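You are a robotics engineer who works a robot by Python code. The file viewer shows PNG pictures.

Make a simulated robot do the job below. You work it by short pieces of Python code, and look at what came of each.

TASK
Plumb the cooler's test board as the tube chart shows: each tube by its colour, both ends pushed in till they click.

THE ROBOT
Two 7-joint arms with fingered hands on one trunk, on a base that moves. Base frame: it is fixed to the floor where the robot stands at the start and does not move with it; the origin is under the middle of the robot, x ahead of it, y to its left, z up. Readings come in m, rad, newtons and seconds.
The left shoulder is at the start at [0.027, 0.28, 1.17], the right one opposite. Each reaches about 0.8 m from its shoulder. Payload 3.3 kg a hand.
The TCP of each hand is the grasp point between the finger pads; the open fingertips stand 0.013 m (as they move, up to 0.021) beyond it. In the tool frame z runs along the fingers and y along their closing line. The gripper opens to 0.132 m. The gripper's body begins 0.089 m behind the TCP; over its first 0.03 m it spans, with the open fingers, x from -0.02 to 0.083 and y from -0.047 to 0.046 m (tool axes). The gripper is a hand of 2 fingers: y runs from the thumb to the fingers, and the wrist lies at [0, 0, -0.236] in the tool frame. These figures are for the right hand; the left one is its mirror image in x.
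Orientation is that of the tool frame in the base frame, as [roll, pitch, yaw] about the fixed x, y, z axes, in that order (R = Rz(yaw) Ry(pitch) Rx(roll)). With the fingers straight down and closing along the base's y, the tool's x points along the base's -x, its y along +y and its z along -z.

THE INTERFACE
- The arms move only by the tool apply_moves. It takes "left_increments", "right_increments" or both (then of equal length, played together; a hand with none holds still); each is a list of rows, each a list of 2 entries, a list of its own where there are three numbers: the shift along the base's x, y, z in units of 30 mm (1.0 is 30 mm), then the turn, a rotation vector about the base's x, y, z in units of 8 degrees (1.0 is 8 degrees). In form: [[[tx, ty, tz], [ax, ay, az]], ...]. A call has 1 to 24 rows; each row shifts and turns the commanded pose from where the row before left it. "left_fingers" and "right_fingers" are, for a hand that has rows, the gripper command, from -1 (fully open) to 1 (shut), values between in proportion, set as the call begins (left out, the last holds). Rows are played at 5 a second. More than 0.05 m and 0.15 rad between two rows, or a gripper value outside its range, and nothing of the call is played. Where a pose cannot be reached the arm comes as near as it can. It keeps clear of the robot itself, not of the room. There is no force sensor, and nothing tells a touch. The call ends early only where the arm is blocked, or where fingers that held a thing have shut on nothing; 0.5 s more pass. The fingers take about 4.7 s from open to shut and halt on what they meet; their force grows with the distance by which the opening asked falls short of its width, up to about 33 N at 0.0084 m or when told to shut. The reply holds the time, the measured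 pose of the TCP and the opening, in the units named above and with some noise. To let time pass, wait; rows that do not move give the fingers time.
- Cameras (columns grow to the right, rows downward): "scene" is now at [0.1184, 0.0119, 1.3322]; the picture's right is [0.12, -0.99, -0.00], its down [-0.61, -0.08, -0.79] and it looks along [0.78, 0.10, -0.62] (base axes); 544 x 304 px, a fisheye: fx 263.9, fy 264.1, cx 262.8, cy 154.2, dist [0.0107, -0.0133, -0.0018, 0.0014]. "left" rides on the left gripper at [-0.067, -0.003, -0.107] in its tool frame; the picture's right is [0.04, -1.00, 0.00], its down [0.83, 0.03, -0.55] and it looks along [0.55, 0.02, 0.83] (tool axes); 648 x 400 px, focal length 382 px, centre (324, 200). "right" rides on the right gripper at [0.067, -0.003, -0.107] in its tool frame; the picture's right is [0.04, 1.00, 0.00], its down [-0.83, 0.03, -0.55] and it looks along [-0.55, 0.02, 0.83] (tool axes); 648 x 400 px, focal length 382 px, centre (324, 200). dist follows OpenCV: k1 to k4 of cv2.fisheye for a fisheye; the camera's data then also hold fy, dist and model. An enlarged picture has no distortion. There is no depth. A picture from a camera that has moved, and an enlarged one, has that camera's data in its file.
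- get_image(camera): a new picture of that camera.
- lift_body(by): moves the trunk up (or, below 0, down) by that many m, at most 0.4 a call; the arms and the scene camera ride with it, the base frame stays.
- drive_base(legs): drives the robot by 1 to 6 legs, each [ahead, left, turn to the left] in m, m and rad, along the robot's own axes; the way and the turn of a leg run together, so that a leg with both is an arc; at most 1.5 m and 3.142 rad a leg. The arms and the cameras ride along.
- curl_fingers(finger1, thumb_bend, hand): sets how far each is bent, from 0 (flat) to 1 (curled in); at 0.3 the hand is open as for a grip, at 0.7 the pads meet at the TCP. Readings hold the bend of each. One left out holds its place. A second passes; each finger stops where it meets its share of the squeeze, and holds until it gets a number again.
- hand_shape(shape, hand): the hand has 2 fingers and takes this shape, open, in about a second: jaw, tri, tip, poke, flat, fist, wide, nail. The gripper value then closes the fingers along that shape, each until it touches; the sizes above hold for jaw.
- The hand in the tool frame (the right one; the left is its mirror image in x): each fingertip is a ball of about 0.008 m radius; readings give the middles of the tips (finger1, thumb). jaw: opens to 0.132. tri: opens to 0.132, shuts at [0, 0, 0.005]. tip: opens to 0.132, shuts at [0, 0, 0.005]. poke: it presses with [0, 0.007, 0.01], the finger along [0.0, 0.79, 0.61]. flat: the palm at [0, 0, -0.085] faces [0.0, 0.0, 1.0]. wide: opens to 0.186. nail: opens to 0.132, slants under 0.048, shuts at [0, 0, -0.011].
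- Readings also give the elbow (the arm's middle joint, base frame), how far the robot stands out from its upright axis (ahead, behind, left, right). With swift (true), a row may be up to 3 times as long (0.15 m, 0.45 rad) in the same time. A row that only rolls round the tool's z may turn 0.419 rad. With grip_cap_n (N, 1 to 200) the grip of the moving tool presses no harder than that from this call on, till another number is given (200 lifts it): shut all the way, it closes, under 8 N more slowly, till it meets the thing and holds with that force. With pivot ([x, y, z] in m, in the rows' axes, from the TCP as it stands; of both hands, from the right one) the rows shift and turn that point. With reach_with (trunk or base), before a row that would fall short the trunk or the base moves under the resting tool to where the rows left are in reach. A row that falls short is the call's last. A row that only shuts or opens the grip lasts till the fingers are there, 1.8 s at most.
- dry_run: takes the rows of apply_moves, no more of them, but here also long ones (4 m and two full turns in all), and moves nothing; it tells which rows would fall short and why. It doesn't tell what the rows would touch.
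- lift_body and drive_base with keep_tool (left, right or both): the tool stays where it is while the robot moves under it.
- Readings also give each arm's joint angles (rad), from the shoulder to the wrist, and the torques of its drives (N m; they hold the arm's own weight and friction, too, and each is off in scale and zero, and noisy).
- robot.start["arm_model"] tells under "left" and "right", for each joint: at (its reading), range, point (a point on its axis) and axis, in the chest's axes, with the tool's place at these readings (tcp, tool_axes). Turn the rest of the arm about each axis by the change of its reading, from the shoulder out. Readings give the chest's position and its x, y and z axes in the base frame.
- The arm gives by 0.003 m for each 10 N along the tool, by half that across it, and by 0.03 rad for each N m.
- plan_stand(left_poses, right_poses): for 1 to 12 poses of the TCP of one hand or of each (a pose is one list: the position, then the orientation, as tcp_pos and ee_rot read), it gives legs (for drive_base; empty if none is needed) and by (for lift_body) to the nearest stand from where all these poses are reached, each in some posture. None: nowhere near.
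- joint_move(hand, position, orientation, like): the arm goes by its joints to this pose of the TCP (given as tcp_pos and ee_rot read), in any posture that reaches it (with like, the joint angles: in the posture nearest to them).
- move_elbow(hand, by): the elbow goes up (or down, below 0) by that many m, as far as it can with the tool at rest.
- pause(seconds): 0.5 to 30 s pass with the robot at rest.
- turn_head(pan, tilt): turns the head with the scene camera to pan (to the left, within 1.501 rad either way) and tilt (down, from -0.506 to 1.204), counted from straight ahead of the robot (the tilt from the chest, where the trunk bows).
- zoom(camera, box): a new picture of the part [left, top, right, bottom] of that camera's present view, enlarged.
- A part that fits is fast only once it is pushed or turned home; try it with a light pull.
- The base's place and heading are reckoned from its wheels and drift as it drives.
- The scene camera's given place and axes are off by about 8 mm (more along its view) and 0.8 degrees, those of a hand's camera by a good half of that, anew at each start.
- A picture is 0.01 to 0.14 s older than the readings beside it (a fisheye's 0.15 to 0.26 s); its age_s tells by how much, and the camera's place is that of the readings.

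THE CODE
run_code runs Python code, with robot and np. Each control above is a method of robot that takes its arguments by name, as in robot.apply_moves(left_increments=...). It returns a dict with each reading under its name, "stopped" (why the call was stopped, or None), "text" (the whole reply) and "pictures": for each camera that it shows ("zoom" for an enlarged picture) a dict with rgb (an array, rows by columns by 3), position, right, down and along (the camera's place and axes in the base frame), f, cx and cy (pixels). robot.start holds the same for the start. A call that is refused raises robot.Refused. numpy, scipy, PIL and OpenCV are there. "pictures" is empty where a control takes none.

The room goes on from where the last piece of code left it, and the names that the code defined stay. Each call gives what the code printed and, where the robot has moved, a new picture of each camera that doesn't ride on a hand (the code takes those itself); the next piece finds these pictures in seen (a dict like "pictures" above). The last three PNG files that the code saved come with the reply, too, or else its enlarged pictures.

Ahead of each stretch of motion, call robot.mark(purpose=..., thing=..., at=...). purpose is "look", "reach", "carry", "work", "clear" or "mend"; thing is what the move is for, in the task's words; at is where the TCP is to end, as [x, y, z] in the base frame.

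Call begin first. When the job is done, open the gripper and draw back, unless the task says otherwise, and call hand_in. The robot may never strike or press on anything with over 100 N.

Request:
begin()

```text
The code runs in /workdir/runs/start0.
t: 0.0
left_tcp_pos: [0.3758, 0.1626, 1.1705]
left_ee_rot: [-3.142, -0.001, 3.141]
left_finger_gap: 0.132
left_shape: jaw
left_bend: [0.3, 0.3]
left_fingertips: [[0.0005, 0.0741, 0.0052], [0.0001, -0.0747, 0.0049]]
left_joint angles: [2.684, 0.033, -2.236, 1.323, -1.456, 1.168, -2.18]
left_joint torques: [10.59, 1.73, 0.54, -4.43, -0.03, -0.04, -0.01]
left_elbow: [0.1781, 0.2639, 1.4223]
right_tcp_pos: [0.3718, -0.1729, 1.2082]
right_ee_rot: [3.14, 0.001, -3.141]
right_finger_gap: 0.1318
right_shape: jaw
right_bend: [0.3, 0.3]
right_fingertips: [[0.0003, 0.0749, 0.0044], [-0.0005, -0.0731, 0.0052]]
right_joint angles: [2.805, -0.119, -2.55, 1.215, -1.415, 1.459, 0.75]
right_joint torques: [6.32, 2.63, 0.21, -4.79, -0.09, 0.06, 0.0]
right_elbow: [0.1509, -0.2313, 1.43]
trunk travel left (down, up): [-0.452, 0.309]
robot x, y, heading: [0.0004, 0.0015, -0.002]
stands out: [0.468, 0.28, 0.346, 0.338]
chest position: [0.0116, 0.0008, 1.1702]
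chest axes: [[0.9994, 0.0, -0.036], [0.0, 1.0, -0.0001], [0.036, 0.0001, 0.9994]]
head pan, tilt: [0.126, 0.663]
at 0 s; pictures: scene
```

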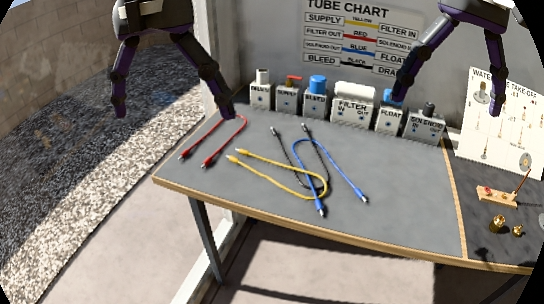

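```python
from PIL import Image
import json
print({k:v for k,v in robot.start.items() if k not in ('pictures','text')})
def save(p,name):
    Image.fromarray(p['rgb']).save(name)
z=robot.zoom(camera='scene',box=[290,0,430,80]); save(z['pictures']['zoom'],'a.png')
print(z['text']); print({k:v for k,v in z['pictures']['zoom'].items() if k!='rgb'}, z['pictures']['zoom']['rgb'].shape)
z=robot.zoom(camera='scene',box=[240,55,450,160]); save(z['pictures']['zoom'],'b.png')
z=robot.zoom(camera='scene',box=[165,100,385,225]); save(z['pictures']['zoom'],'c.png')
```

```text
{'stopped': None, 't': 0.0, 'left_tcp_pos': [0.3758, 0.1626, 1.1705], 'left_ee_rot': [-3.142, -0.001, 3.141], 'left_finger_gap': 0.132, 'left_shape': 'jaw', 'left_bend': [0.3, 0.3], 'left_fingertips': [[0.0005, 0.0741, 0.0052], [0.0001, -0.0747, 0.0049]], 'left_joint angles': [2.684, 0.033, -2.236, 1.323, -1.456, 1.168, -2.18], 'left_joint torques': [10.59, 1.73, 0.54, -4.43, -0.03, -0.04, -0.01], 'left_elbow': [0.1781, 0.2639, 1.4223], 'right_tcp_pos': [0.3718, -0.1729, 1.2082], 'right_ee_rot': [3.14, 0.001, -3.141], 'right_finger_gap': 0.1318, 'right_shape': 'jaw', 'right_bend': [0.3, 0.3], 'right_fingertips': [[0.0003, 0.0749, 0.0044], [-0.0005, -0.0731, 0.0052]], 'right_joint angles': [2.805, -0.119, -2.55, 1.215, -1.415, 1.459, 0.75], 'right_joint torques': [6.32, 2.63, 0.21, -4.79, -0.09, 0.06, 0.0], 'right_elbow': [0.1509, -0.2313, 1.43], 'trunk travel left (down, up)': [-0.452, 0.309], 'robot x, y, heading': [0.0004, 0.0015, -0.002], 'stands out': [0.468, 0.28, 0.346, 0.338], 'chest position': [0.0116, 0.0008, 1.1702], 'chest axes': [[0.9994, 0.0, -0.036], [0.0, 1.0, -0.0001], [0.036, 0.0001, 0.9994]], 'head pan, tilt': [0.126, 0.663], 'arm_model': {'left': {'at': [2.68397, 0.03281, -2.23646, 1.32313,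 -1.45543, 1.16728, -2.17992], 'range': [[-1.15192, 2.96706], [-0.40143, 2.56563], [-2.56563, 2.56563], [0.03491, 2.51327], [-1.46608, 1.46608], [-2.00713, 2.00713], [-3.00197, 3.00197]], 'point': [[0.0161, 0.214, 0.0009], [0.0161, 0.2801, 0.0009], [0.0544, 0.2829, 0.0793], [0.1599, 0.2673, 0.2554], [0.298, 0.1244, 0.2777], [0.3524, 0.1616, 0.252], [0.3545, 0.1617, 0.1971]], 'axis': [[0.0, -1.0, -0.0001], [-0.8985, 0.0, 0.4389], [-0.4387, -0.0326, -0.8981], [0.6978, 0.6173, -0.3633], [-0.2865, -0.2243, -0.9315], [-0.5718, 0.8201, -0.0217], [-0.0383, -0.0003, 0.9993]], 'slides': [False, False, False, False, False, False, False], 'tcp': [0.3615, 0.1617, 0.0158], 'tool_axes': [[-0.9993, -0.0001, -0.0383], [-0.0001, 1.0, 0.0003], [0.0383, 0.0003, -0.9993]]}, 'right': {'at': [2.80474, -0.11921, -2.54958, 1.21388, -1.41459, 1.4584, 0.75067], 'range': [[-1.15192, 2.96706], [-0.40143, 2.56563], [-2.56563, 2.56563], [0.03491, 2.51327], [-1.46608, 1.46608], [-2.00713, 2.00713], [-3.00197, 3.00197]], 'point': [[0.0161, -0.2143, 0.0008], [0.0161, -0.2803, 0.0008], [0.0445, -0.27, 0.0828], [0.1324, -0.23, 0.2646], [0.2974, -0.1213, 0.2956], [0.3456, -0.1728, 0.2895], [0.3477, -0.1728, 0.2346]], 'axis': [[0.0, -1.0, -0.0001], [0.9449, 0.0, -0.3274], [0.3251, 0.1189, 0.9382], [-0.5596, 0.8239, 0.0895], [0.0383, -0.0822, 0.9959], [0.7308, 0.682, 0.0282], [0.0384, 0.0001, -0.9993]], 'slides': [False, False, False, False, False, False, False], 'tcp': [0.3547, -0.1727, 0.0533], 'tool_axes': [[-0.9993, 0.0001, -0.0384], [0.0001, 1.0, 0.0001], [0.0384, 0.0001, -0.9993]]}}}
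2.75 times; it has an f, cx and cy of its own
{'position': array([0.1184, 0.0119, 1.3322]), 'right': array([ 1.250e-01, -9.922e-01, -3.000e-04]), 'down': array([-0.614 , -0.0771, -0.7855]), 'along': array([ 0.7794,  0.0984, -0.6188]), 'f': 725.3, 'cx': -77.3, 'cy': 663.0, 'age_s': 0.185} (544, 544, 3)
at 0 s; pictures: a.png, b.png, c.png
```

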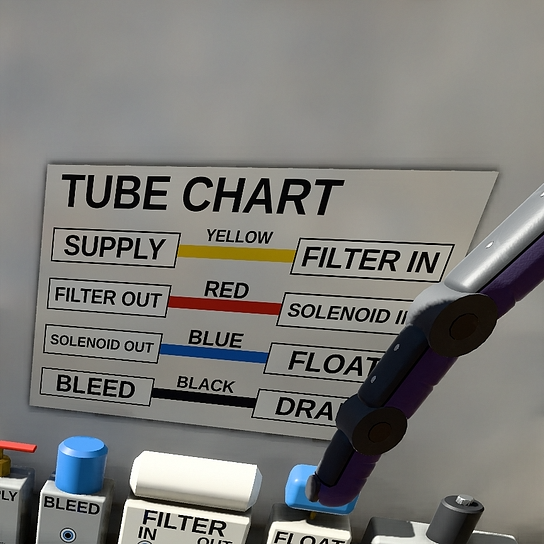

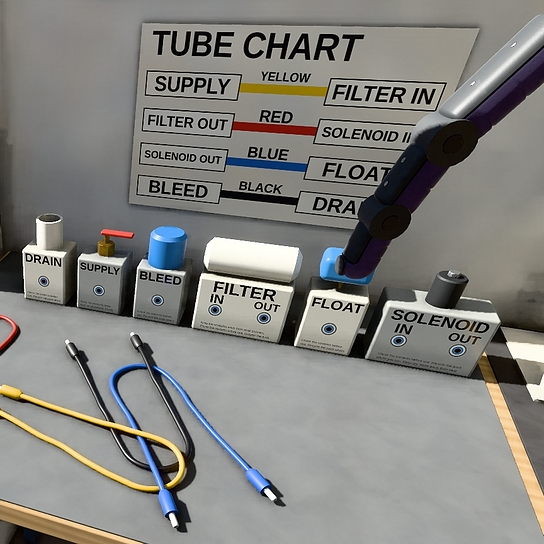

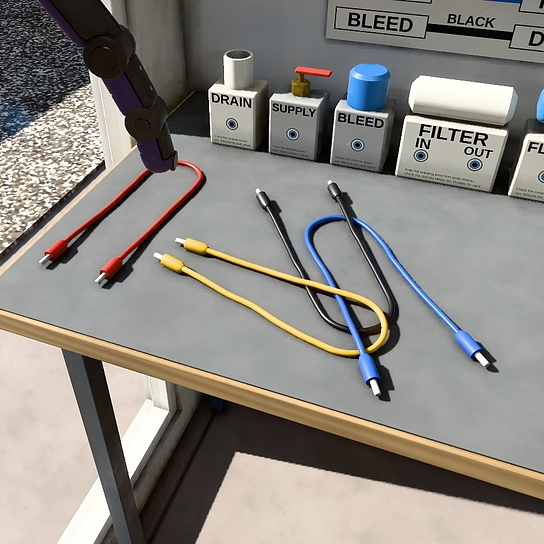

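```python
L=robot.get_image(camera='left')['pictures']['left']; R=robot.get_image(camera='right')['pictures']['right']
S=robot.get_image(camera='scene')['pictures']['scene']
for p in (L,R,S): print({k:v for k,v in p.items() if k!='rgb'})
save(L,'a.png'); save(R,'b.png')
z=robot.zoom(camera='scene',box=[325,85,385,135]); save(z['pictures']['zoom'],'c.png'); print(z['text'])
```

```text
{'position': array([0.4424, 0.1603, 1.2768]), 'right': array([-0.0407, -0.9992,  0.    ]), 'down': array([-0.8322,  0.0339,  0.5536]), 'along': array([-0.5531,  0.0224, -0.8328]), 'f': 382.4, 'cx': 324.0, 'cy': 200.0, 'age_s': 0.015}
{'position': array([ 0.304 , -0.1752,  1.3145]), 'right': array([-0.0407,  0.9992, -0.0015]), 'down': array([0.833 , 0.0347, 0.5522]), 'along': array([ 0.5518,  0.0213, -0.8337]), 'f': 382.4, 'cx': 324.0, 'cy': 200.0, 'age_s': 0.022}
{'position': array([0.1184, 0.0119, 1.3322]), 'right': array([ 1.250e-01, -9.922e-01, -3.000e-04]), 'down': array([-0.614 , -0.0771, -0.7855]), 'along': array([ 0.7794,  0.0984, -0.6188]), 'f': 263.9, 'cx': 262.8, 'cy': 154.2, 'fy': 264.1, 'dist': array([ 0.0107, -0.0133, -0.0018,  0.0014]), 'model': 'fisheye', 'age_s': 0.185}
7.62 times; it has an f, cx and cy of its own
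at 0 s; pictures: a.png, b.png, c.png
```

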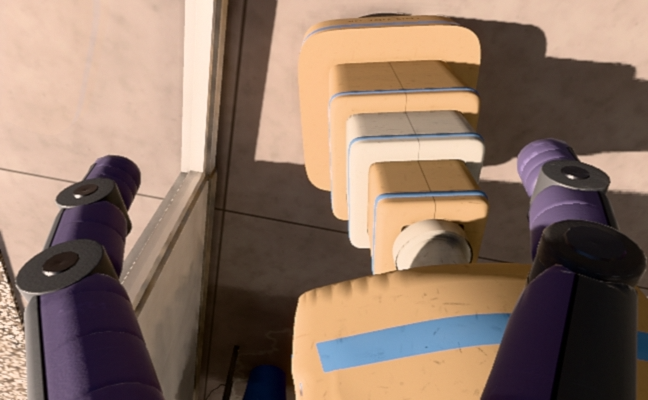

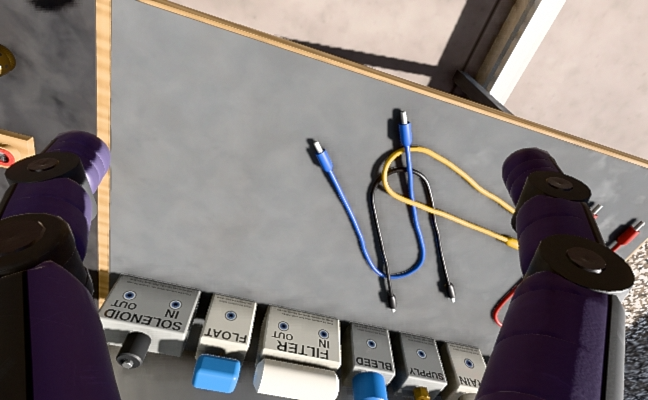

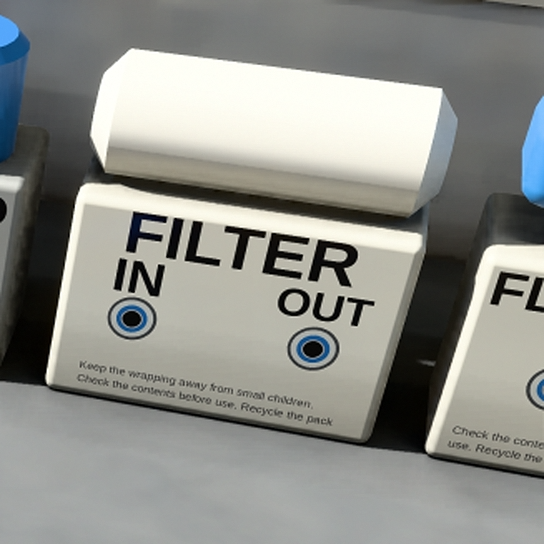

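```python
import cv2
def zoom(cam,box,name=None):
    z=robot.zoom(camera=cam,box=box)['pictures']['zoom']
    if name: save(z,name)
    return z
def ray(p,u,v):
    if p.get('model')=='fisheye':
        K=np.array([[p['f'],0,p['cx']],[0,p['fy'],p['cy']],[0,0,1.]])
        x,y=cv2.fisheye.undistortPoints(np.array([[[u,v]]],float),K,np.array(p['dist']))[0,0]
    else:
        x=(u-p['cx'])/p['f'];y=(v-p['cy'])/p['f']
    d=np.array(p['right'])*x+np.array(p['down'])*y+np.array(p['along'])
    return np.array(p['position']),d/np.linalg.norm(d)
def proj(p,X):
    d=np.array(X)-p['position']
    c=np.array([d@p['right'],d@p['down'],d@p['along']])
    if p.get('model')=='fisheye':
        K=np.array([[p['f'],0,p['cx']],[0,p['fy'],p['cy']],[0,0,1.]])
        return cv2.fisheye.distortPoints((c[:2]/c[2]).reshape(1,1,2),K,np.array(p['dist']))[0,0]
    return np.array([p['cx']+p['f']*c[0]/c[2],p['cy']+p['f']*c[1]/c[2]])
def tri(rs):
    A=np.zeros((3,3));b=np.zeros(3)
    for o,d in rs:
        M=np.eye(3)-np.outer(d,d);A+=M;b+=M@o
    X=np.linalg.solve(A,b)
    return X,[float(np.linalg.norm(np.cross(X-o,d))) for o,d in rs]
def onz(p,u,v,z):
    o,d=ray(p,u,v);return o+d*(z-o[2])/d[2]
np.set_printoptions(precision=4,suppress=True)
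S1=zoom('scene',[245,60,345,130],'a.png')
S2=zoom('scene',[350,80,450,150],'b.png')
R1=zoom('right',[90,250,290,400],'c.png')
for p in (S1,S2,R1): print({k:v for k,v in p.items() if k!='rgb'},p['rgb'].shape)
```

```text
{'position': array([0.1184, 0.0119, 1.3322]), 'right': array([ 0.125 , -0.9922, -0.0003]), 'down': array([-0.614 , -0.0771, -0.7855]), 'along': array([ 0.7794,  0.0984, -0.6188]), 'f': 1338.0, 'cx': 94.1, 'cy': 591.0, 'age_s': 0.185} (544, 544, 3)
{'position': array([0.1184, 0.0119, 1.3322]), 'right': array([ 0.125 , -0.9922, -0.0003]), 'down': array([-0.614 , -0.0771, -0.7855]), 'along': array([ 0.7794,  0.0984, -0.6188]), 'f': 999.9, 'cx': -342.6, 'cy': 455.5, 'age_s': 0.185} (544, 544, 3)
{'position': array([ 0.304 , -0.1752,  1.3145]), 'right': array([-0.0407,  0.9992, -0.0015]), 'down': array([0.833 , 0.0347, 0.5522]), 'along': array([ 0.5518,  0.0213, -0.8337]), 'f': 1019.8, 'cx': 681.3, 'cy': -133.3, 'age_s': 0.022} (400, 648, 3)
at 0 s; pictures: a.png, b.png, c.png
```

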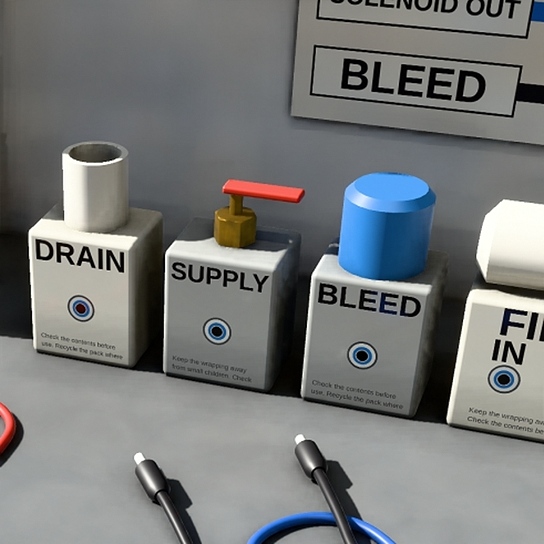

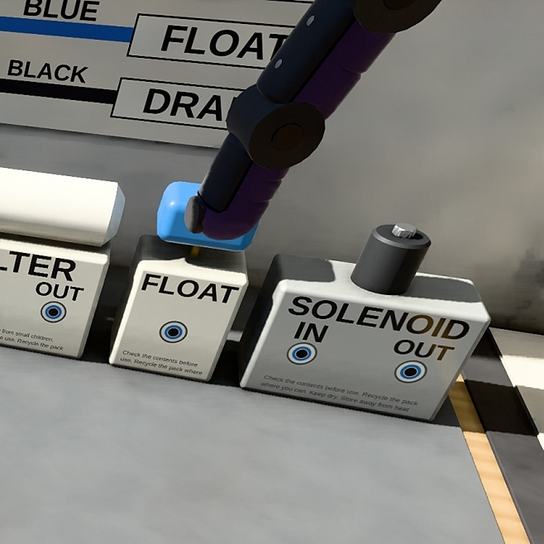

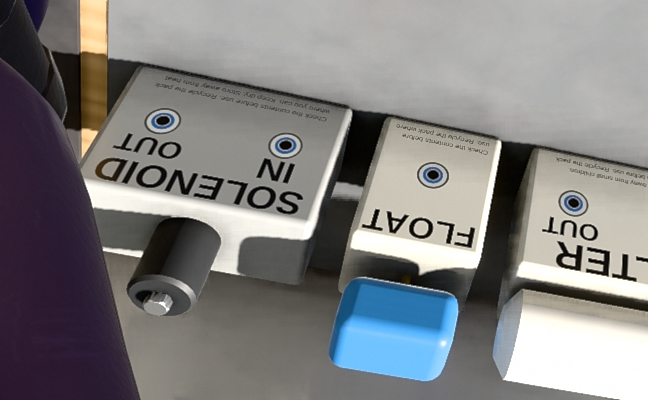

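```python
R2=zoom('right',[290,250,490,400],'a.png')
R3=zoom('right',[290,100,530,330],'b.png')
S3=zoom('scene',[260,115,375,225],'c.png')
for p in (R2,R3,S3): print({k:v for k,v in p.items() if k!='rgb'},p['rgb'].shape)
```

```text
{'position': array([ 0.304 , -0.1752,  1.3145]), 'right': array([-0.0407,  0.9992, -0.0015]), 'down': array([0.833 , 0.0347, 0.5522]), 'along': array([ 0.5518,  0.0213, -0.8337]), 'f': 1019.8, 'cx': 148.0, 'cy': -133.3, 'age_s': 0.022} (400, 648, 3)
{'position': array([ 0.304 , -0.1752,  1.3145]), 'right': array([-0.0407,  0.9992, -0.0015]), 'down': array([0.833 , 0.0347, 0.5522]), 'along': array([ 0.5518,  0.0213, -0.8337]), 'f': 665.1, 'cx': 174.4, 'cy': 173.9, 'age_s': 0.022} (400, 648, 3)
{'position': array([0.1184, 0.0119, 1.3322]), 'right': array([ 0.125 , -0.9922, -0.0003]), 'down': array([-0.614 , -0.0771, -0.7855]), 'along': array([ 0.7794,  0.0984, -0.6188]), 'f': 1146.3, 'cx': 12.3, 'cy': 195.3, 'age_s': 0.185} (544, 544, 3)
at 0 s; pictures: a.png, b.png, c.png
```

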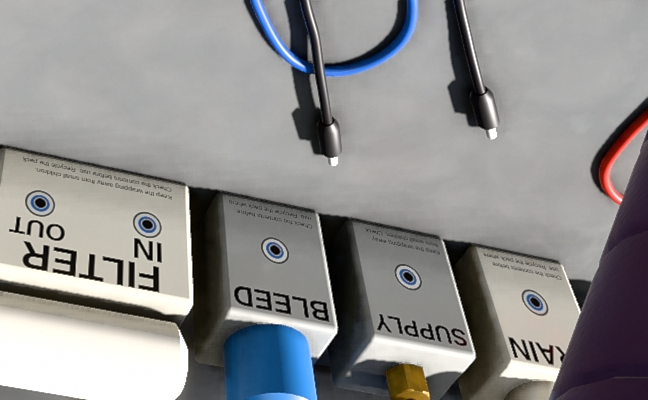

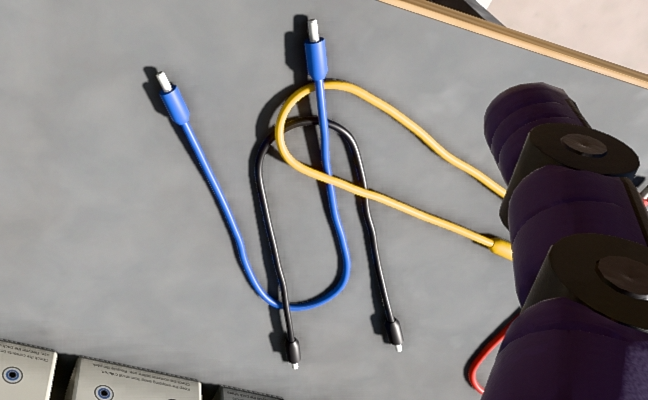

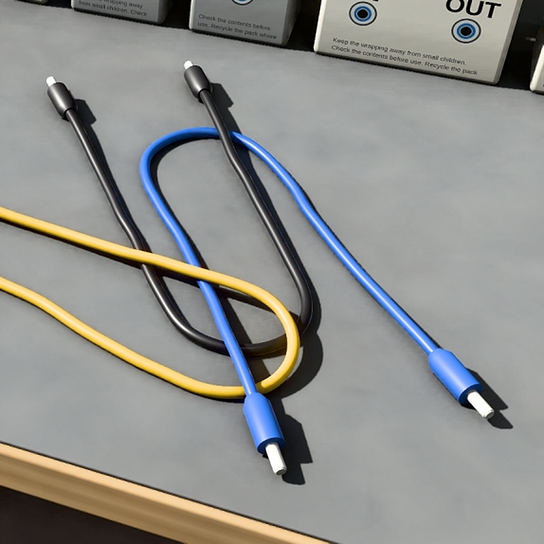

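```python
def refine_dark(p,u,v,r=5):
    g=p['rgb'].astype(float).max(2)
    for it in range(4):
        u0,v0=int(round(u)),int(round(v))
        yy,xx=np.mgrid[v0-r-2:v0+r+3,u0-r-2:u0+r+3]
        sub=g[v0-r-2:v0+r+3,u0-r-2:u0+r+3]
        m=((xx-u)**2+(yy-v)**2<=(r+1.5)**2)
        w=np.clip(sub[m].min()+45-sub,0,None)*m
        u,v=(w*xx).sum()/w.sum(),(w*yy).sum()/w.sum()
    return u,v
obs={'drain':[(S1,81,309),(R2,535,302)],'supply':[(S1,217,331),(R2,408,277)],'bleed':[(S1,362,355),(R2,275,251)],
'fin':[(S1,504,378),(R2,147,224)],'fout':[(S2,53,312),(R2,39,203)],'float':[(S2,173,331),(R1,433,175)],'sin':[(S2,302,353),(R1,285,145)],'sout':[(S2,411,372),(R1,163,121)]}
P0={}
for k,o in obs.items():
    oo=[(p,)+refine_dark(p,u,v,4) for p,u,v in o]
    obs[k]=oo
    X,e=tri([ray(*a) for a in oo]);P0[k]=X;print(k,X,np.round(e,4),[np.round(a[1:],1) for a in oo])
for k,o in {'blue1tip':[(S3,280,472),(R3,313,20)],'blue2tip':[(S3,490,415),(R3,159,73)],'blk1tip':[(S3,50,78),(R2,493,138)],'blk2tip':[(S3,187,62),(R2,334,165)],'blue1back':[(S3,251,395),(R3,319,81)],'blue2back':[(S3,433,351),(R3,184,125)]}.items():
    print(k,*tri([ray(*a) for a in o]))
S4=zoom('scene',[170,130,255,180],'a.png')
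S5=zoom('scene',[305,185,375,225],'b.png')
R4=zoom('right',[295,100,425,180],'c.png')
```

```text
drain [0.9225 0.1168 0.9154] [0.0151 0.0151] [array([ 80.2, 309. ]), array([534.8, 301.8])]
supply [0.889  0.0238 0.9221] [0.0156 0.0156] [array([216.4, 331. ]), array([407.8, 276.3])]
bleed [ 0.8546 -0.0667  0.9295] [0.0156 0.0156] [array([361.6, 355.5]), array([274.7, 249.6])]
fin [ 0.8202 -0.1467  0.9386] [0.0155 0.0155] [array([503.5, 379.1]), array([147., 224.])]
fout [ 0.7915 -0.2078  0.9473] [0.0154 0.0154] [array([ 52.9, 311.8]), array([ 40. , 202.6])]
float [ 0.7521 -0.2798  0.9609] [0.0148 0.0148] [array([172.9, 331.9]), array([432.7, 174.3])]
sin [ 0.7103 -0.3444  0.9773] [0.0136 0.0136] [array([301.4, 353.3]), array([285.2, 144.8])]
sout [ 0.6768 -0.39    0.9912] [0.0122 0.0122] [array([410. , 371.6]), array([162.8, 120.1])]
blue1tip [ 0.4605 -0.0739  0.9035] [0.00865581793098854, 0.008655817930988574]
blue2tip [ 0.4964 -0.1719  0.9158] [0.009079516441687833, 0.009079516441687854]
blk1tip [0.7882 0.0638 0.892 ] [0.013735578148469723, 0.013735578148469716]
blk2tip [ 0.8118 -0.0314  0.8973] [0.014691008341595927, 0.014691008341595944]
blue1back [ 0.5038 -0.0626  0.9046] [0.009658091687704375, 0.009658091687704408]
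blue2back [ 0.5373 -0.1531  0.9129] [0.009824440739076916, 0.00982444073907679]
at 0 s; pictures: a.png, b.png, c.png
```

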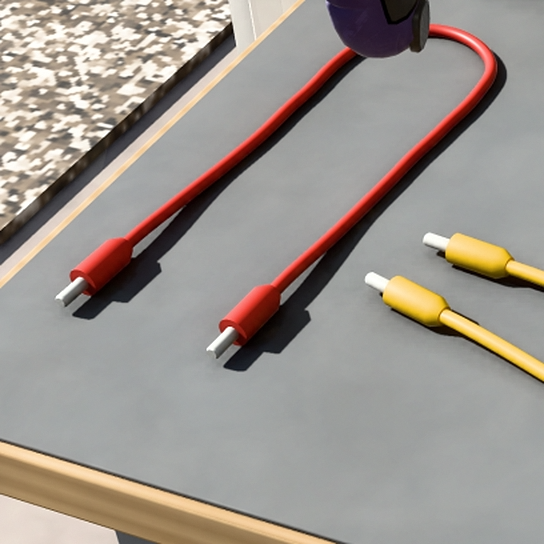

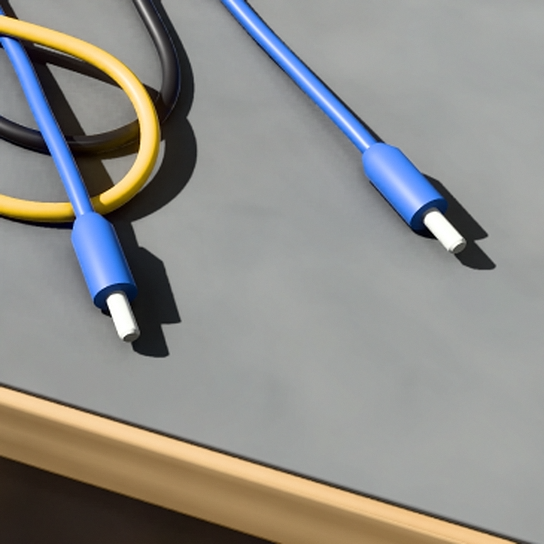

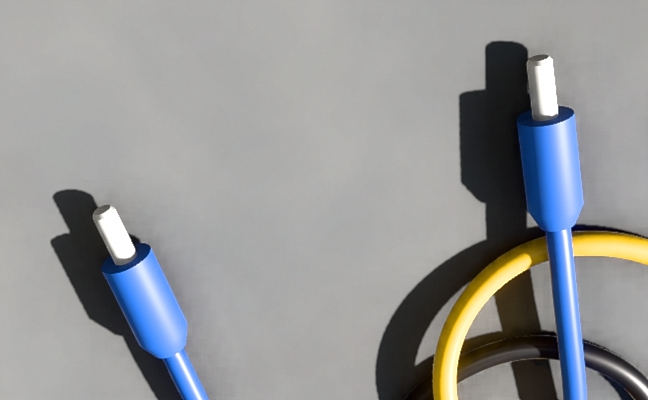

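```python
from scipy.optimize import least_squares
from scipy.spatial.transform import Rotation as Rot
def corr(p,c):
    q=dict(p);B=np.array([p['right'],p['down'],p['along']]).T
    U,_,Vt=np.linalg.svd(B);B=U@Vt
    q['position']=np.array(p['position'])+B@c[3:6]
    B2=B@Rot.from_rotvec(c[:3]).as_matrix()
    q['right'],q['down'],q['along']=B2.T
    return q
other={'blue1tip':[(S5,130,338),(R4,541,58)],'blue2tip':[(S5,460,247),(R4,101,209)],'blk1tip':[(S1,138,455),(R2,493,138)],'blk2tip':[(S1,299,437),(R2,334,165)],'blue1back':[(S5,85,215),(R4,558,230)],'blue2back':[(S5,371,149),(R4,174,355)]}
names=list(obs)
def unpack(x):
    cs,cr=x[:6],x[6:12];yaw,d,h=x[12:15];s=x[15:23];Q=x[23:].reshape(-1,3)
    n=np.array([np.cos(yaw),np.sin(yaw),0]);t=np.array([-n[1],n[0],0])
    return cs,cr,{k:n*d+t*s[i]+[0,0,h] for i,k in enumerate(names)},dict(zip(other,Q))
def res(x):
    cs,cr,P,Q=unpack(x);r=[]
    for D,O,s in((P,obs,0.7),(Q,other,2.5)):
        for k in O:
            for (p,u,v),c in zip(O[k],(cs,cr)):
                r+=list((proj(corr(p,c),D[k])-[u,v])/s)
    r+=list(cs/[.014,.014,.014,.008,.008,.012])+list(cr/[.008,.008,.008,.0045,.0045,.007])
    zz=np.array([Q[k][2] for k in('blue2tip','blk1tip','blk2tip','blue2back')]);r+=list((zz-zz.mean())/0.002)
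    return np.array(r)
yaw=-0.4;t=np.array([-np.sin(yaw),np.cos(yaw),0])
x0=np.r_[np.zeros(12),yaw,0.8,0.93,[P0[k]@t for k in names],np.concatenate([tri([ray(*a) for a in o])[0] for o in other.values()])]
sol=least_squares(res,x0);cs,cr,P1,Q1=unpack(sol.x)
sd=np.sqrt(np.diag(np.linalg.inv(sol.jac.T@sol.jac)))
print(cs,cr,sol.x[12:23],2*sol.cost,sd[:16]);print(P1,Q1);print(res(sol.x).round(1))
zoom('scene',[100,0,250,130],'a.png');zoom('scene',[385,0,525,125],'b.png');zoom('scene',[140,140,544,304],'c.png')
```

```text
[-0.0098  0.0034  0.0215  0.0029  0.0097  0.0065] [-0.0038  0.0038 -0.0022  0.001   0.0026 -0.0045] [-0.2611  0.8498  0.9163  0.3418  0.249   0.1561  0.0709  0.0027 -0.0835
 -0.1697 -0.2383] 9.169286576174496 [0.0064 0.0071 0.0058 0.0071 0.0057 0.0076 0.0074 0.006  0.0065 0.0043
 0.0042 0.0062 0.01   0.024  0.0176 0.0202]
{'drain': array([0.9092, 0.1109, 0.9163]), 'supply': array([0.8853, 0.0212, 0.9163]), 'bleed': array([ 0.8613, -0.0685,  0.9163]), 'fin': array([ 0.8393, -0.1508,  0.9163]), 'fout': array([ 0.8217, -0.2167,  0.9163]), 'float': array([ 0.7994, -0.3   ,  0.9163]), 'sin': array([ 0.7772, -0.3833,  0.9163]), 'sout': array([ 0.7595, -0.4495,  0.9163])} {'blue1tip': array([ 0.4641, -0.0722,  0.8834]), 'blue2tip': array([ 0.5076, -0.1757,  0.8847]), 'blk1tip': array([0.7873, 0.0629, 0.8847]), 'blk2tip': array([ 0.8165, -0.0325,  0.8845]), 'blue1back': array([ 0.5075, -0.0613,  0.8867]), 'blue2back': array([ 0.5481, -0.1555,  0.8845])}
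[ 0.2 -0.5  0.2 -0.   0.1  0.4  0.2  0.1 -0.  -0.  -0.   0.1 -0.4 -0.1
 -0.4 -0.1 -0.   0.3  0.  -0.   0.1  0.2  0.1  0.   0.1  0.1  0.1 -0.1
  0.  -0.3 -0.1  0.1 -0.1 -0.1 -0.1 -0.1  0.1  0.2  0.1  0.2 -0.1 -0.2
 -0.1 -0.2 -0.1 -0.4 -0.1 -0.4  0.4  0.5  0.3  0.4 -0.3 -0.5 -0.3 -0.4
 -0.7  0.2  1.5  0.4  1.2  0.5 -0.5  0.5 -0.3  0.2  0.6 -0.6  0.1  0.
 -0.1 -0. ]
at 0 s; pictures: a.png, b.png, c.png
```

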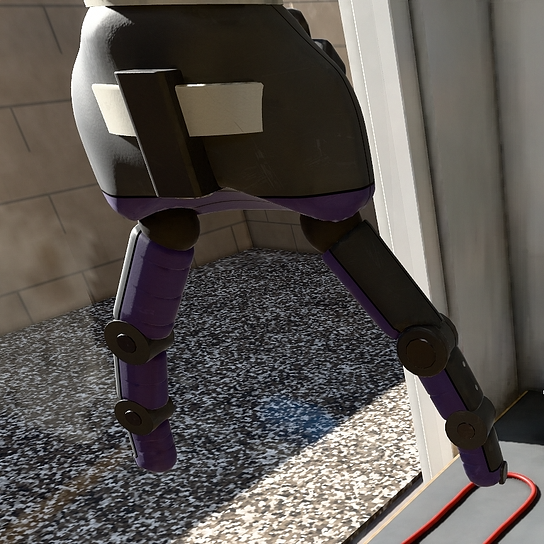

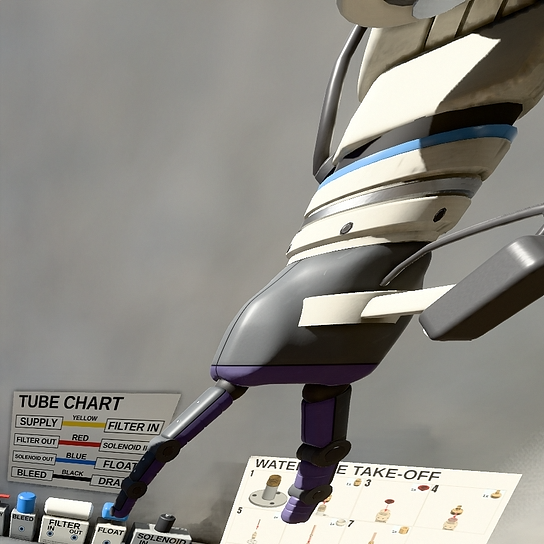

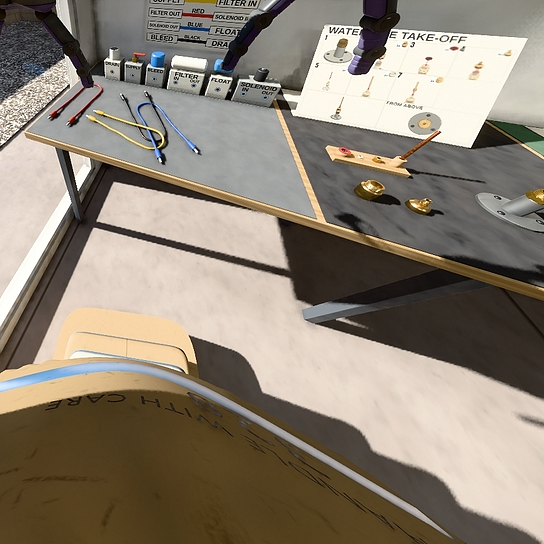

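```python
SZ=zoom('scene',[150,70,400,235])
SZ2=zoom('scene',[280,70,500,270])
def ortho(ps,z,yaw,ur,vr,s=1000):
    n=np.array([np.cos(yaw),np.sin(yaw),0]);t=np.array([-n[1],n[0],0])
    U=np.arange(ur[1],ur[0],-1/s);V=np.arange(vr[1],vr[0],-1/s)
    X=U[:,None,None]*n+V[None,:,None]*t+np.array([0,0,z])
    out=np.zeros(X.shape,np.uint8)
    for p in ps:
        d=X-p['position'];zc=d@p['along']
        mu=(p['cx']+p['f']*(d@p['right'])/zc).astype(np.float32);mv=(p['cy']+p['f']*(d@p['down'])/zc).astype(np.float32)
        im=cv2.remap(p['rgb'],mu,mv,cv2.INTER_LINEAR)
        m=(mu>=0)&(mv>=0)&(mu<p['rgb'].shape[1]-1)&(mv<p['rgb'].shape[0]-1)&(zc>0)
        out[m]=im[m]
    st=0.1 if s<2000 else 0.02
    for u in np.arange(np.ceil(ur[0]/st)*st,ur[1],st):
        y=int((ur[1]-u)*s);cv2.line(out,(0,y),(12,y),(0,255,0),1);cv2.putText(out,'%.2f'%u,(14,y+4),0,0.4,(0,255,0))
        for v in np.arange(np.ceil(vr[0]/st)*st,vr[1],st):
            cv2.circle(out,(int((vr[1]-v)*s),y),1,(0,255,0),-1)
    for v in np.arange(np.ceil(vr[0]/st)*st,vr[1],st):
        x=int((vr[1]-v)*s);cv2.putText(out,'%.2f'%v,(x-12,12),0,0.4,(0,255,0))
    return out
o=ortho([corr(p,cs) for p in(SZ2,SZ,S3,S4)],0.882,-0.261,(0.35,0.95),(-0.35,0.6))
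Image.fromarray(o).save('a.png')
yaw=-0.261;n=np.array([np.cos(yaw),np.sin(yaw),0]);t=np.array([-n[1],n[0],0])
for k,(p,a,b,c) in {'red1':(S4,(60,301),(82,281),(128,243)),'red2':(S4,(212,353),(232,331),(276,289)),'yel1':(S4,(366,278),(390,288),(444,317)),'yel2':(S4,(424,239),(450,246),(511,268)),'blue1':(S5,(130,338),(116,296),(85,215)),'blue2':(S5,(460,247),(429,216),(371,149)),'blk1':(S1,(138,455),(145,467),(161,495)),'blk2':(S1,(299,437),(305,448),(318,475))}.items():
    A,B,C=[onz(corr(p,cs),*q,0.8845) for q in(a,b,c)]
    d=A-C;print(k,A,(B+C)/2,'stub',np.linalg.norm(A-B).round(4),'sleeve',np.linalg.norm(B-C).round(4),'yaw',np.degrees(np.arctan2(d[1],d[0])).round(1),'uv',((B+C)/2@n).round(3),((B+C)/2@t).round(3))
```

```text
red1 [0.6128 0.2967 0.8845] [0.6405 0.2866 0.8845] stub 0.0146 sleeve 0.0298 yaw 159.5 uv 0.545 0.442
red2 [0.5866 0.2225 0.8845] [0.6148 0.2126 0.8845] stub 0.0147 sleeve 0.0305 yaw 160.1 uv 0.539 0.364
yel1 [0.6398 0.1704 0.8845] [0.6258 0.1455 0.8845] stub 0.013 sleeve 0.0312 yaw 59.6 uv 0.567 0.302
yel2 [0.669  0.1507 0.8845] [0.6587 0.1238 0.8845] stub 0.013 sleeve 0.0318 yaw 68.0 uv 0.604 0.29
blue1 [ 0.4631 -0.0721  0.8845] [ 0.4942 -0.0652  0.8845] stub 0.0157 sleeve 0.0324 yaw -167.2 uv 0.494 0.065
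blue2 [ 0.508  -0.1757  0.8845] [ 0.5338 -0.1622  0.8845] stub 0.0138 sleeve 0.0306 yaw -153.2 uv 0.558 -0.019
blk1 [0.7871 0.0626 0.8845] [0.7606 0.0518 0.8845] stub 0.0135 sleeve 0.0302 yaw 22.3 uv 0.722 0.246
blk2 [ 0.8152 -0.0326  0.8845] [ 0.7891 -0.0396  0.8845] stub 0.0125 sleeve 0.0292 yaw 14.7 uv 0.773 0.165
at 0 s; pictures: a.png
```

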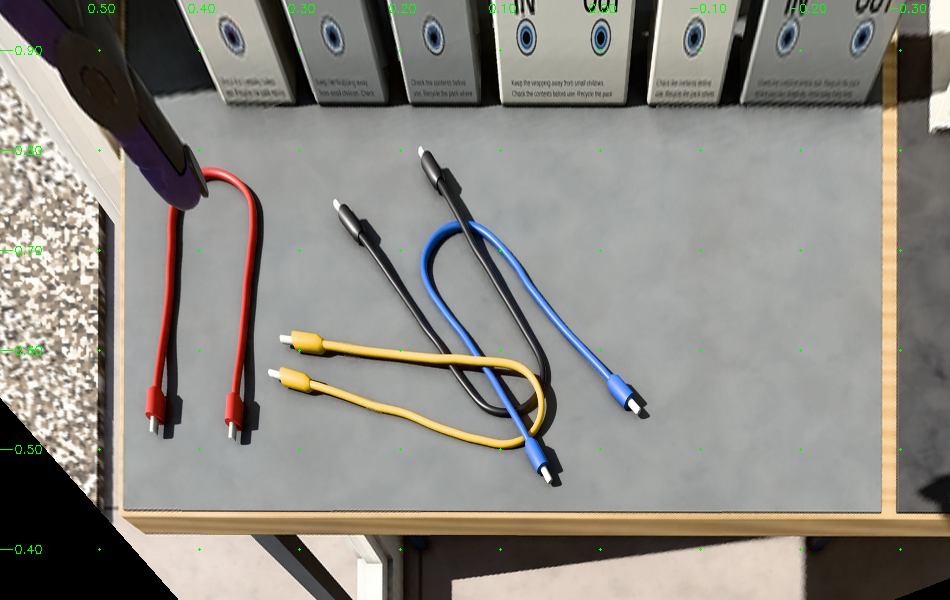

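```python
AM=robot.start['arm_model']
def rv(a,th):
    K=np.array([[0,-a[2],a[1]],[a[2],0,-a[0]],[-a[1],a[0],0]]);return np.eye(3)+np.sin(th)*K+(1-np.cos(th))*K@K
MD={h:dict(at=np.array(m['at']),rng=np.array(m['range']),pt=np.array(m['point']),ax=np.array(m['axis'])/np.linalg.norm(m['axis'],axis=1)[:,None],tcp=np.array(m['tcp']),R=np.array(m['tool_axes']).T) for h,m in AM.items()}
def fk(h,q):
    m=MD[h];Rr=np.eye(3);tt=np.zeros(3);pts=[];axs=[]
    for i in range(7):
        pts.append(Rr@m['pt'][i]+tt);axs.append(Rr@m['ax'][i])
        Ri=rv(m['ax'][i],q[i]-m['at'][i]);tt=tt+Rr@(m['pt'][i]-Ri@m['pt'][i]);Rr=Rr@Ri
    return Rr@m['tcp']+tt,Rr@m['R'],np.array(pts),np.array(axs)
def ik(h,p,Rt,q0,it=60,center=0.0):
    m=MD[h];q=np.array(q0,float);lo,hi=m['rng'][:,0]+0.02,m['rng'][:,1]-0.02
    for k in range(it):
        x,Rr,pts,axs=fk(h,q)
        e=np.r_[p-x,0.3*Rot.from_matrix(Rt@Rr.T).as_rotvec()]
        if np.linalg.norm(e)<3e-4 and (center==0 or k>it//2):break
        J=np.r_[np.cross(axs,x-pts).T,0.3*axs.T]
        free=np.ones(7)
        for _ in range(3):
            Jf=J*free;Ji=Jf.T@np.linalg.inv(Jf@Jf.T+4e-4*np.eye(6));dq=Ji@e
            if center and k<it//2:
                s=(q-(lo+hi)/2)/((hi-lo)/2);dq+=free*((np.eye(7)-Ji@Jf)@(-center*s**5))
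            b=((q<=lo+1e-9)&(dq<0))|((q>=hi-1e-9)&(dq>0))
            if not b.any():break
            free[b]=0
        dq*=min(1,0.4/np.abs(dq).max()) if np.abs(dq).max()>0 else 0
        q=np.clip(q+dq,lo,hi)
    return q,np.linalg.norm(e)
st=robot.start;C=np.array(st['chest axes']).T;cp=np.array(st['chest position'])
for h in('left','right'):
    x,Rr,pts,axs=fk(h,st[h+'_joint angles']);print(C@x+cp,Rot.from_matrix(C@Rr).as_euler('xyz'))
    x,Rr,pts,axs=fk(h,np.zeros(7));print(x,Rr,pts,axs,sep='\n')
def toolR(h,head,tilt):
    a=np.radians(head);th=np.radians(tilt);hd=np.array([np.cos(a),np.sin(a),0]);Z=np.array([0,0,1.])
    z=-np.cos(th)*Z+np.sin(th)*hd;x=np.cos(th)*hd+np.sin(th)*Z
    if h=='right':x=-x
    return np.array([x,np.cross(z,x),z]).T
```

```text
[0.3732 0.1624 1.173 ] [-3.1411  0.0017 -3.1413]
[ 0.0186  0.2799 -0.7954]
[[-0.      1.      0.0034]
 [ 1.      0.     -0.0001]
 [-0.0001  0.0034 -1.    ]]
[[ 0.0161  0.214   0.0009]
 [ 0.0161  0.2801  0.0009]
 [ 0.0164  0.2801 -0.0864]
 [ 0.0454  0.28   -0.2902]
 [ 0.0177  0.28   -0.4883]
 [ 0.0179  0.28   -0.559 ]
 [ 0.0181  0.2799 -0.6139]]
[[ 0.     -1.     -0.0001]
 [ 1.      0.      0.0032]
 [-0.0032  0.      1.    ]
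 [-0.     -1.      0.    ]
 [ 1.     -0.0001  0.0032]
 [ 0.     -1.      0.    ]
 [-0.0034  0.0001  1.    ]]
[ 0.3677 -0.1721  1.2106] [-3.1414  0.0013  3.1414]
[ 0.0189 -0.2802 -0.7957]
[[-0.      1.      0.0033]
 [ 1.      0.      0.0003]
 [ 0.0003  0.0033 -1.    ]]
[[ 0.0161 -0.2143  0.0008]
 [ 0.0161 -0.2803  0.0008]
 [ 0.0164 -0.2804 -0.0866]
 [ 0.0455 -0.2804 -0.2904]
 [ 0.0179 -0.2803 -0.4885]
 [ 0.0181 -0.2803 -0.5593]
 [ 0.0183 -0.2802 -0.6142]]
[[ 0.     -1.     -0.0001]
 [-1.     -0.     -0.0033]
 [ 0.0033  0.0002 -1.    ]
 [-0.     -1.     -0.0002]
 [-1.      0.     -0.0033]
 [-0.     -1.     -0.0003]
 [ 0.0033  0.0003 -1.    ]]
at 0 s; pictures: none, as the robot has not moved
```

```python
import time
C0=C.copy()
def chest(stand):
    u,v,hd,z=stand;Rz=rv([0,0,1],np.radians(hd));return np.array([u,v,0])+Rz@[0.011,0,z],Rz@C0
seeds=[np.array(s) for s in([0.5,0.5,0,1.2,0,-0.8,0],[0.8,1.2,0.8,1.2,0,-0.5,1.5],[0.8,1.2,-0.8,1.2,0,-0.5,-1.5],[2.0,0.4,-2,1.2,-1,0.5,0],[0.5,0.5,0,1.2,0,-0.8,2.2],[0.5,0.5,0,1.2,0,-0.8,-2.2])]
def margin(h,q):
    r=MD[h]['rng'];return np.minimum(q-r[:,0],r[:,1]-q).min()
def best(h,stand,p,Rt):
    c,Cc=chest(stand);out=[]
    for s in seeds:
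        q,e=ik(h,Cc.T@(np.array(p)-c),Cc.T@Rt,s,40,0.4)
        out.append((e>1e-3,-margin(h,q) if e<1e-3 else e,q,e))
    out.sort(key=lambda a:a[:2]);return out[0][2:]
portv=dict(zip(names,sol.x[15:23]))
plugs={'blk1':(.722,.246,37),'blk2':(.773,.165,30),'yel1':(.567,.302,75),'yel2':(.604,.29,83),'blue1':(.494,.065,-152),'blue2':(.558,-.019,-138),'red1':(.545,.442,175),'red2':(.539,.364,175)}
t0=time.time()
for stand,tilt in (((0.25,0.08,0,1.25),25),):
    print(stand,tilt)
    for h in('right','left'):
        for k,v in portv.items():
            q,e=best(h,stand,[0.835,v,0.916],toolR(h,0,tilt));print(h,k,q.round(2),round(e,3))
        for k,(u,v,hd) in plugs.items():
            q,e=best(h,stand,[u,v,0.888],toolR(h,hd,tilt));print(h,k,q.round(2),round(e,3))
print(time.time()-t0)
```

```text
(0.25, 0.08, 0, 1.25) 25
right drain [ 0.92 -0.38 -0.83  0.87 -0.39 -1.22 -0.21] 0.187
right supply [ 0.95 -0.38 -0.73  0.83 -0.38 -1.29 -0.33] 0.118
right bleed [ 1.18 -0.38 -0.69  0.51 -0.71 -1.18 -0.1 ] 0.055
right fin [ 1.12 -0.32 -0.6   0.59 -0.48 -1.27 -0.45] 0.0
right fout [ 1.49 -0.14 -1.59  0.63 -1.14 -0.35  0.69] 0.0
right float [ 0.88 -0.02 -0.24  1.11 -0.89 -1.48 -0.45] 0.0
right sin [ 0.81  0.06  0.02  1.19 -0.96 -1.52 -0.65] 0.0
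right sout [ 0.81  0.12  0.19  1.18 -0.98 -1.51 -0.81] 0.0
right blk1 [ 1.08 -0.38 -1.06  0.78 -0.92 -0.88 -0.17] 0.033
right blk2 [ 1.07 -0.38 -0.72  0.61 -0.72 -1.06 -0.58] 0.001
right yel1 [ 1.16 -0.38 -1.43  1.12 -1.09 -0.51 -0.1 ] 0.03
right yel2 [ 1.29 -0.38 -1.53  0.97 -1.02 -0.25 -0.25] 0.027
right blue1 [ 1.58 -0.38 -1.93  1.17 -1.45  0.49 -2.12] 0.006
right blue2 [ 1.77 -0.33 -2.31  1.25 -1.18  0.71 -2.38] 0.0
right red1 [ 1.49 -0.38 -1.78  1.09 -1.09  0.55 -1.38] 0.26
right red2 [ 1.51 -0.38 -1.8   1.09 -1.11  0.54 -1.42] 0.188
left drain [ 0.81  0.07  0.05  1.19 -0.98 -1.51 -0.67] 0.0
left supply [ 0.88 -0.02 -0.22  1.11 -0.9  -1.48 -0.47] 0.0
left bleed [ 1.49 -0.14 -1.59  0.62 -1.14 -0.36  0.69] 0.0
left fin [ 1.16 -0.38 -0.61  0.48 -0.4  -1.22 -0.5 ] 0.002
left fout [ 1.17 -0.38 -0.69  0.51 -0.71 -1.18 -0.1 ] 0.055
left float [ 1.1  -0.38 -0.83  0.66 -0.69 -1.15  0.03] 0.108
left sin [ 1.08 -0.38 -0.91  0.7  -0.75 -1.1   0.2 ] 0.178
left sout [ 1.07 -0.38 -1.04  0.77 -0.65 -1.03  0.22] 0.22
left blk1 [ 1.66  0.01 -2.05  1.41 -1.31 -0.25  2.07] 0.0
left blk2 [ 0.8  -0.16 -0.75  1.16 -0.05 -1.69 -0.3 ] 0.0
left yel1 [ 1.71  0.07 -2.1   1.81 -1.45 -0.01  2.98] 0.032
left yel2 [ 1.71 -0.01 -2.12  1.58 -1.45  0.08  2.98] 0.016
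left blue1 [ 1.55 -0.05 -1.86  1.55 -1.06  0.33 -1.02] 0.0
left blue2 [ 1.55 -0.34 -1.92  0.98 -1.03  0.51 -0.98] 0.0
left red1 [ 1.78  0.65 -2.27  1.61 -1.29  0.44 -2.37] 0.0
left red2 [ 1.75  0.5  -2.19  1.7  -1.24  0.45 -2.12] 0.0
1.6122541427612305
at 0 s; pictures: none, as the robot has not moved
```

```python
jobs=[('left',k) for k in('blk1','blk2','yel1','yel2','red2','drain','supply','bleed','fin')]+[('right',k) for k in('blue2','float','sout')]
def pose(h,k,tilt):
    if k in portv:return [0.835,portv[k],0.916],toolR(h,0,tilt)
    u,v,hd=plugs[k];return [u,v,0.888],toolR(h,hd,tilt)
print([k for h,k in jobs])
for tilt in(25,35):
  for z in(1.27,1.33,1.39):
    for u,v in((0.22,0.02),(0.26,0.02),(0.26,-0.04)):
        o=[]
        for h,k in jobs:
            q,e=best(h,(u,v,0,z),*pose(h,k,tilt));o.append(margin(h,q) if e<1e-3 else -e)
        print(tilt,z,u,v,np.round(o,2))
```

```text
['blk1', 'blk2', 'yel1', 'yel2', 'red2', 'drain', 'supply', 'bleed', 'fin', 'blue2', 'float', 'sout']
25 1.27 0.22 0.02 [ 0.25  0.34  0.02  0.07  0.21  0.55  0.54  0.37  0.11 -0.05  0.29  0.56]
25 1.27 0.26 0.02 [ 0.17  0.31 -0.03 -0.01  0.2   0.43  0.46  0.37  0.22 -0.02  0.34  0.48]
25 1.27 0.26 -0.04 [ 0.21  0.31 -0.01  0.02  0.16  0.48  0.5   0.44  0.34 -0.06  0.2   0.44]
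25 1.33 0.22 0.02 [ 0.46  0.34  0.07  0.05  0.26  0.68  0.55  0.33 -0.01 -0.02  0.22  0.6 ]
25 1.33 0.26 0.02 [ 0.37  0.41 -0.01  0.02  0.24  0.57  0.6   0.48  0.21 -0.02  0.37  0.62]
25 1.33 0.26 -0.04 [ 0.41  0.5   0.06  0.07  0.23  0.59  0.6   0.55  0.39 -0.05  0.19  0.55]
25 1.39 0.22 0.02 [ 0.54  0.24  0.22  0.22  0.31  0.49  0.41 -0.01 -0.03 -0.02 -0.02  0.44]
25 1.39 0.26 0.02 [ 0.57  0.38  0.18  0.16  0.3   0.75  0.68  0.4  -0.   -0.01  0.3   0.69]
25 1.39 0.26 -0.04 [ 0.62  0.52  0.26  0.22  0.32  0.71  0.71  0.59  0.33 -0.05 -0.01  0.6 ]
35 1.27 0.22 0.02 [ 0.3   0.42 -0.02  0.02  0.03  0.63  0.64  0.53  0.26 -0.07  0.44  0.67]
35 1.27 0.26 0.02 [ 0.21  0.35 -0.05 -0.03  0.19  0.6   0.61  0.5   0.35 -0.07  0.45  0.57]
35 1.27 0.26 -0.04 [ 0.28  0.36 -0.03 -0.02  0.12  0.66  0.57  0.58  0.46 -0.12  0.32  0.58]
35 1.33 0.22 0.02 [ 0.53  0.38 -0.01  0.02  0.02  0.8   0.75  0.5   0.19 -0.05  0.39  0.77]
35 1.33 0.26 0.02 [ 0.39  0.47 -0.02 -0.01  0.21  0.78  0.72  0.62  0.33 -0.05  0.51  0.77]
35 1.33 0.26 -0.04 [ 0.47  0.55 -0.   -0.    0.13  0.83  0.77  0.68  0.54 -0.09  0.31  0.68]
35 1.39 0.22 0.02 [ 0.57  0.28  0.15  0.17  0.14  0.74  0.66  0.37 -0.02 -0.06  0.22  0.73]
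35 1.39 0.26 0.02 [ 0.61  0.39  0.1   0.1   0.13  0.97  0.81  0.55  0.24 -0.04  0.44  0.88]
35 1.39 0.26 -0.04 [ 0.67  0.58  0.19  0.16  0.02  0.99  0.95  0.73  0.47 -0.08  0.21  0.73]
at 0 s; pictures: none, as the robot has not moved
```

```python
CAL={'scene':cs.copy(),'right':cr.copy(),'left':np.zeros(6)}
BRD=dict(yaw=sol.x[12],d=sol.x[13],h=sol.x[14],v=dict(portv))
def nt(yaw=None):
    yaw=BRD['yaw'] if yaw is None else yaw
    return np.array([np.cos(yaw),np.sin(yaw),0]),np.array([-np.sin(yaw),np.cos(yaw),0])
def W(u,v,z):
    n,t=nt();return n*u+t*v+[0,0,z]
def UV(X):
    n,t=nt();X=np.array(X);return np.array([X@n,X@t,X[2]])
def port(k):return W(BRD['d'],BRD['v'][k],BRD['h'])
def look(cam):return robot.get_image(camera=cam)['pictures'][cam]
def zoomat(cam,full,X,mag=6,name=None):
    u,v=proj(corr(full,CAL[cam]),X);H,Wd=full['rgb'].shape[:2]
    if (np.array(X)-full['position'])@full['along']<0.02 or not(3<u<Wd-3 and 3<v<H-3):return None
    a,b=(Wd/mag/2,H/mag/2) if cam!='scene' else (Wd/mag/2.4,)*2
    box=[max(0,u-a),max(0,v-b),min(Wd,u+a),min(H,v+b)]
    return zoom(cam,[int(round(x)) for x in box],name)
def patch(p,X,e1,e2,half,step):
    g=np.arange(-round(half/step),round(half/step)+1)*step
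    Y=X+g[None,:,None]*e1+g[:,None,None]*e2;d=Y-p['position'];zc=d@p['along']
    mu=(p['cx']+p['f']*(d@p['right'])/zc).astype(np.float32);mv=(p['cy']+p['f']*(d@p['down'])/zc).astype(np.float32)
    return cv2.remap(p['rgb'],mu,mv,cv2.INTER_LINEAR)
Zup=np.array([0,0,1.])
z=zoomat('scene',S,port('fin'));n,t=nt()
pt=patch(corr(z,CAL['scene']),port('fin'),-t,-Zup,0.014,0.0002)
u,v=refine_dark({'rgb':pt},70,70,18);print(u,v)
yy,xx=np.mgrid[:141,:141];rr=np.hypot(xx-u,yy-v)
prof=np.array([pt[(rr>=r-.5)&(rr<r+.6)].mean(0) if r>0 else pt[int(v),int(u)] for r in range(62)]);print(prof[::3].round())
yy,xx=np.mgrid[-52:53,-52:53];rr=np.minimum(np.hypot(xx,yy),52)
TPL=np.stack([np.interp(rr,np.arange(62),prof[:,c]) for c in range(3)],2).astype(np.float32)
def findport(cam,full,k,half=0.035,mag=None):
    X=port(k);dist=np.linalg.norm(X-full['position'])
    if mag is None:mag=float(np.clip(dist/(2.4*half),1.2,6))
    z=zoomat(cam,full,X,mag)
    if z is None:return None
    n,t=nt();zc=corr(z,CAL[cam]);pt=patch(zc,X,-t,-Zup,half,0.0002).astype(np.float32)
    m=cv2.matchTemplate(pt,TPL,cv2.TM_CCOEFF_NORMED);_,s,_,(i,j)=cv2.minMaxLoc(m)
    if not(0<i<m.shape[1]-1 and 0<j<m.shape[0]-1):return None
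    di=0.5*(m[j,i-1]-m[j,i+1])/(m[j,i-1]-2*m[j,i]+m[j,i+1]);dj=0.5*(m[j-1,i]-m[j+1,i])/(m[j-1,i]-2*m[j,i]+m[j+1,i])
    c=(m.shape[0]-1)/2;Y=X-t*(i+di-c)*0.0002-Zup*(j+dj-c)*0.0002
    u,v=proj(zc,Y);return z,u,v,s
OBS=[];SHOT=[0];EPOCH=[0]
def meta(p):return {k:v for k,v in p.items() if k!='rgb'}
def survey(cam,ks=None,half=0.035,thr=0.8):
    full=look(cam);SHOT[0]+=1;o=[]
    for k in ks or names:
        r=findport(cam,full,k,half)
        if r is None:continue
        o.append((k,round(r[3],2)))
        if r[3]>thr:OBS.append(dict(cam=cam,p=meta(r[0]),k=k,u=r[1],v=r[2],shot=SHOT[0],ep=EPOCH[0]))
    print(cam,o);return full
survey('scene');survey('right')
print([o['p']['position'] for o in OBS[-4:]],[o['p']['along'] for o in OBS[-4:]])
z=zoom('scene',[140,140,544,304],'a.png')
zc=corr(z,cs);print('right foot',UV(onz(zc,306,316,0)),'left foot',UV(onz(zc,80,222,0)),'base corners',onz(zc,66,312,0.15),onz(zc,192,318,0.15))
```

```text
69.109170758697 69.56324780413583
[[  8.   9.   7.]
 [  8.   9.   7.]
 [  8.   8.   7.]
 [  9.   9.   8.]
 [  5.   6.   5.]
 [ 12.  14.  15.]
 [ 81.  93. 104.]
 [ 82. 114. 144.]
 [ 27.  76. 123.]
 [ 32.  79. 122.]
 [112. 139. 160.]
 [166. 175. 178.]
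 [172. 177. 173.]
 [153. 156. 153.]
 [ 72.  75.  74.]
 [ 61.  62.  60.]
 [149. 149. 143.]
 [186. 186. 176.]
 [182. 182. 171.]
 [180. 179. 168.]
 [175. 175. 164.]]
scene [('drain', 0.98), ('supply', 0.9), ('bleed', 0.9), ('fin', 0.99), ('fout', 0.99), ('float', 0.98), ('sin', 0.89), ('sout', 0.89)]
right [('drain', 0.96), ('supply', 0.85), ('bleed', 0.85), ('fin', 0.97), ('fout', 0.97), ('float', 0.97), ('sin', 0.86), ('sout', 0.86)]
[array([ 0.304 , -0.1752,  1.3145]), array([ 0.304 , -0.1752,  1.3145]), array([ 0.304 , -0.1752,  1.3145]), array([ 0.304 , -0.1752,  1.3145])] [array([ 0.5518,  0.0213, -0.8337]), array([ 0.5518,  0.0213, -0.8337]), array([ 0.5518,  0.0213, -0.8337]), array([ 0.5518,  0.0213, -0.8337])]
right foot [ 0.553  -0.7199 -0.    ] left foot [0.5475 0.4607 0.    ] base corners [0.2278 0.2417 0.15  ] [ 0.2663 -0.2784  0.15  ]
at 0 s; pictures: a.png
```

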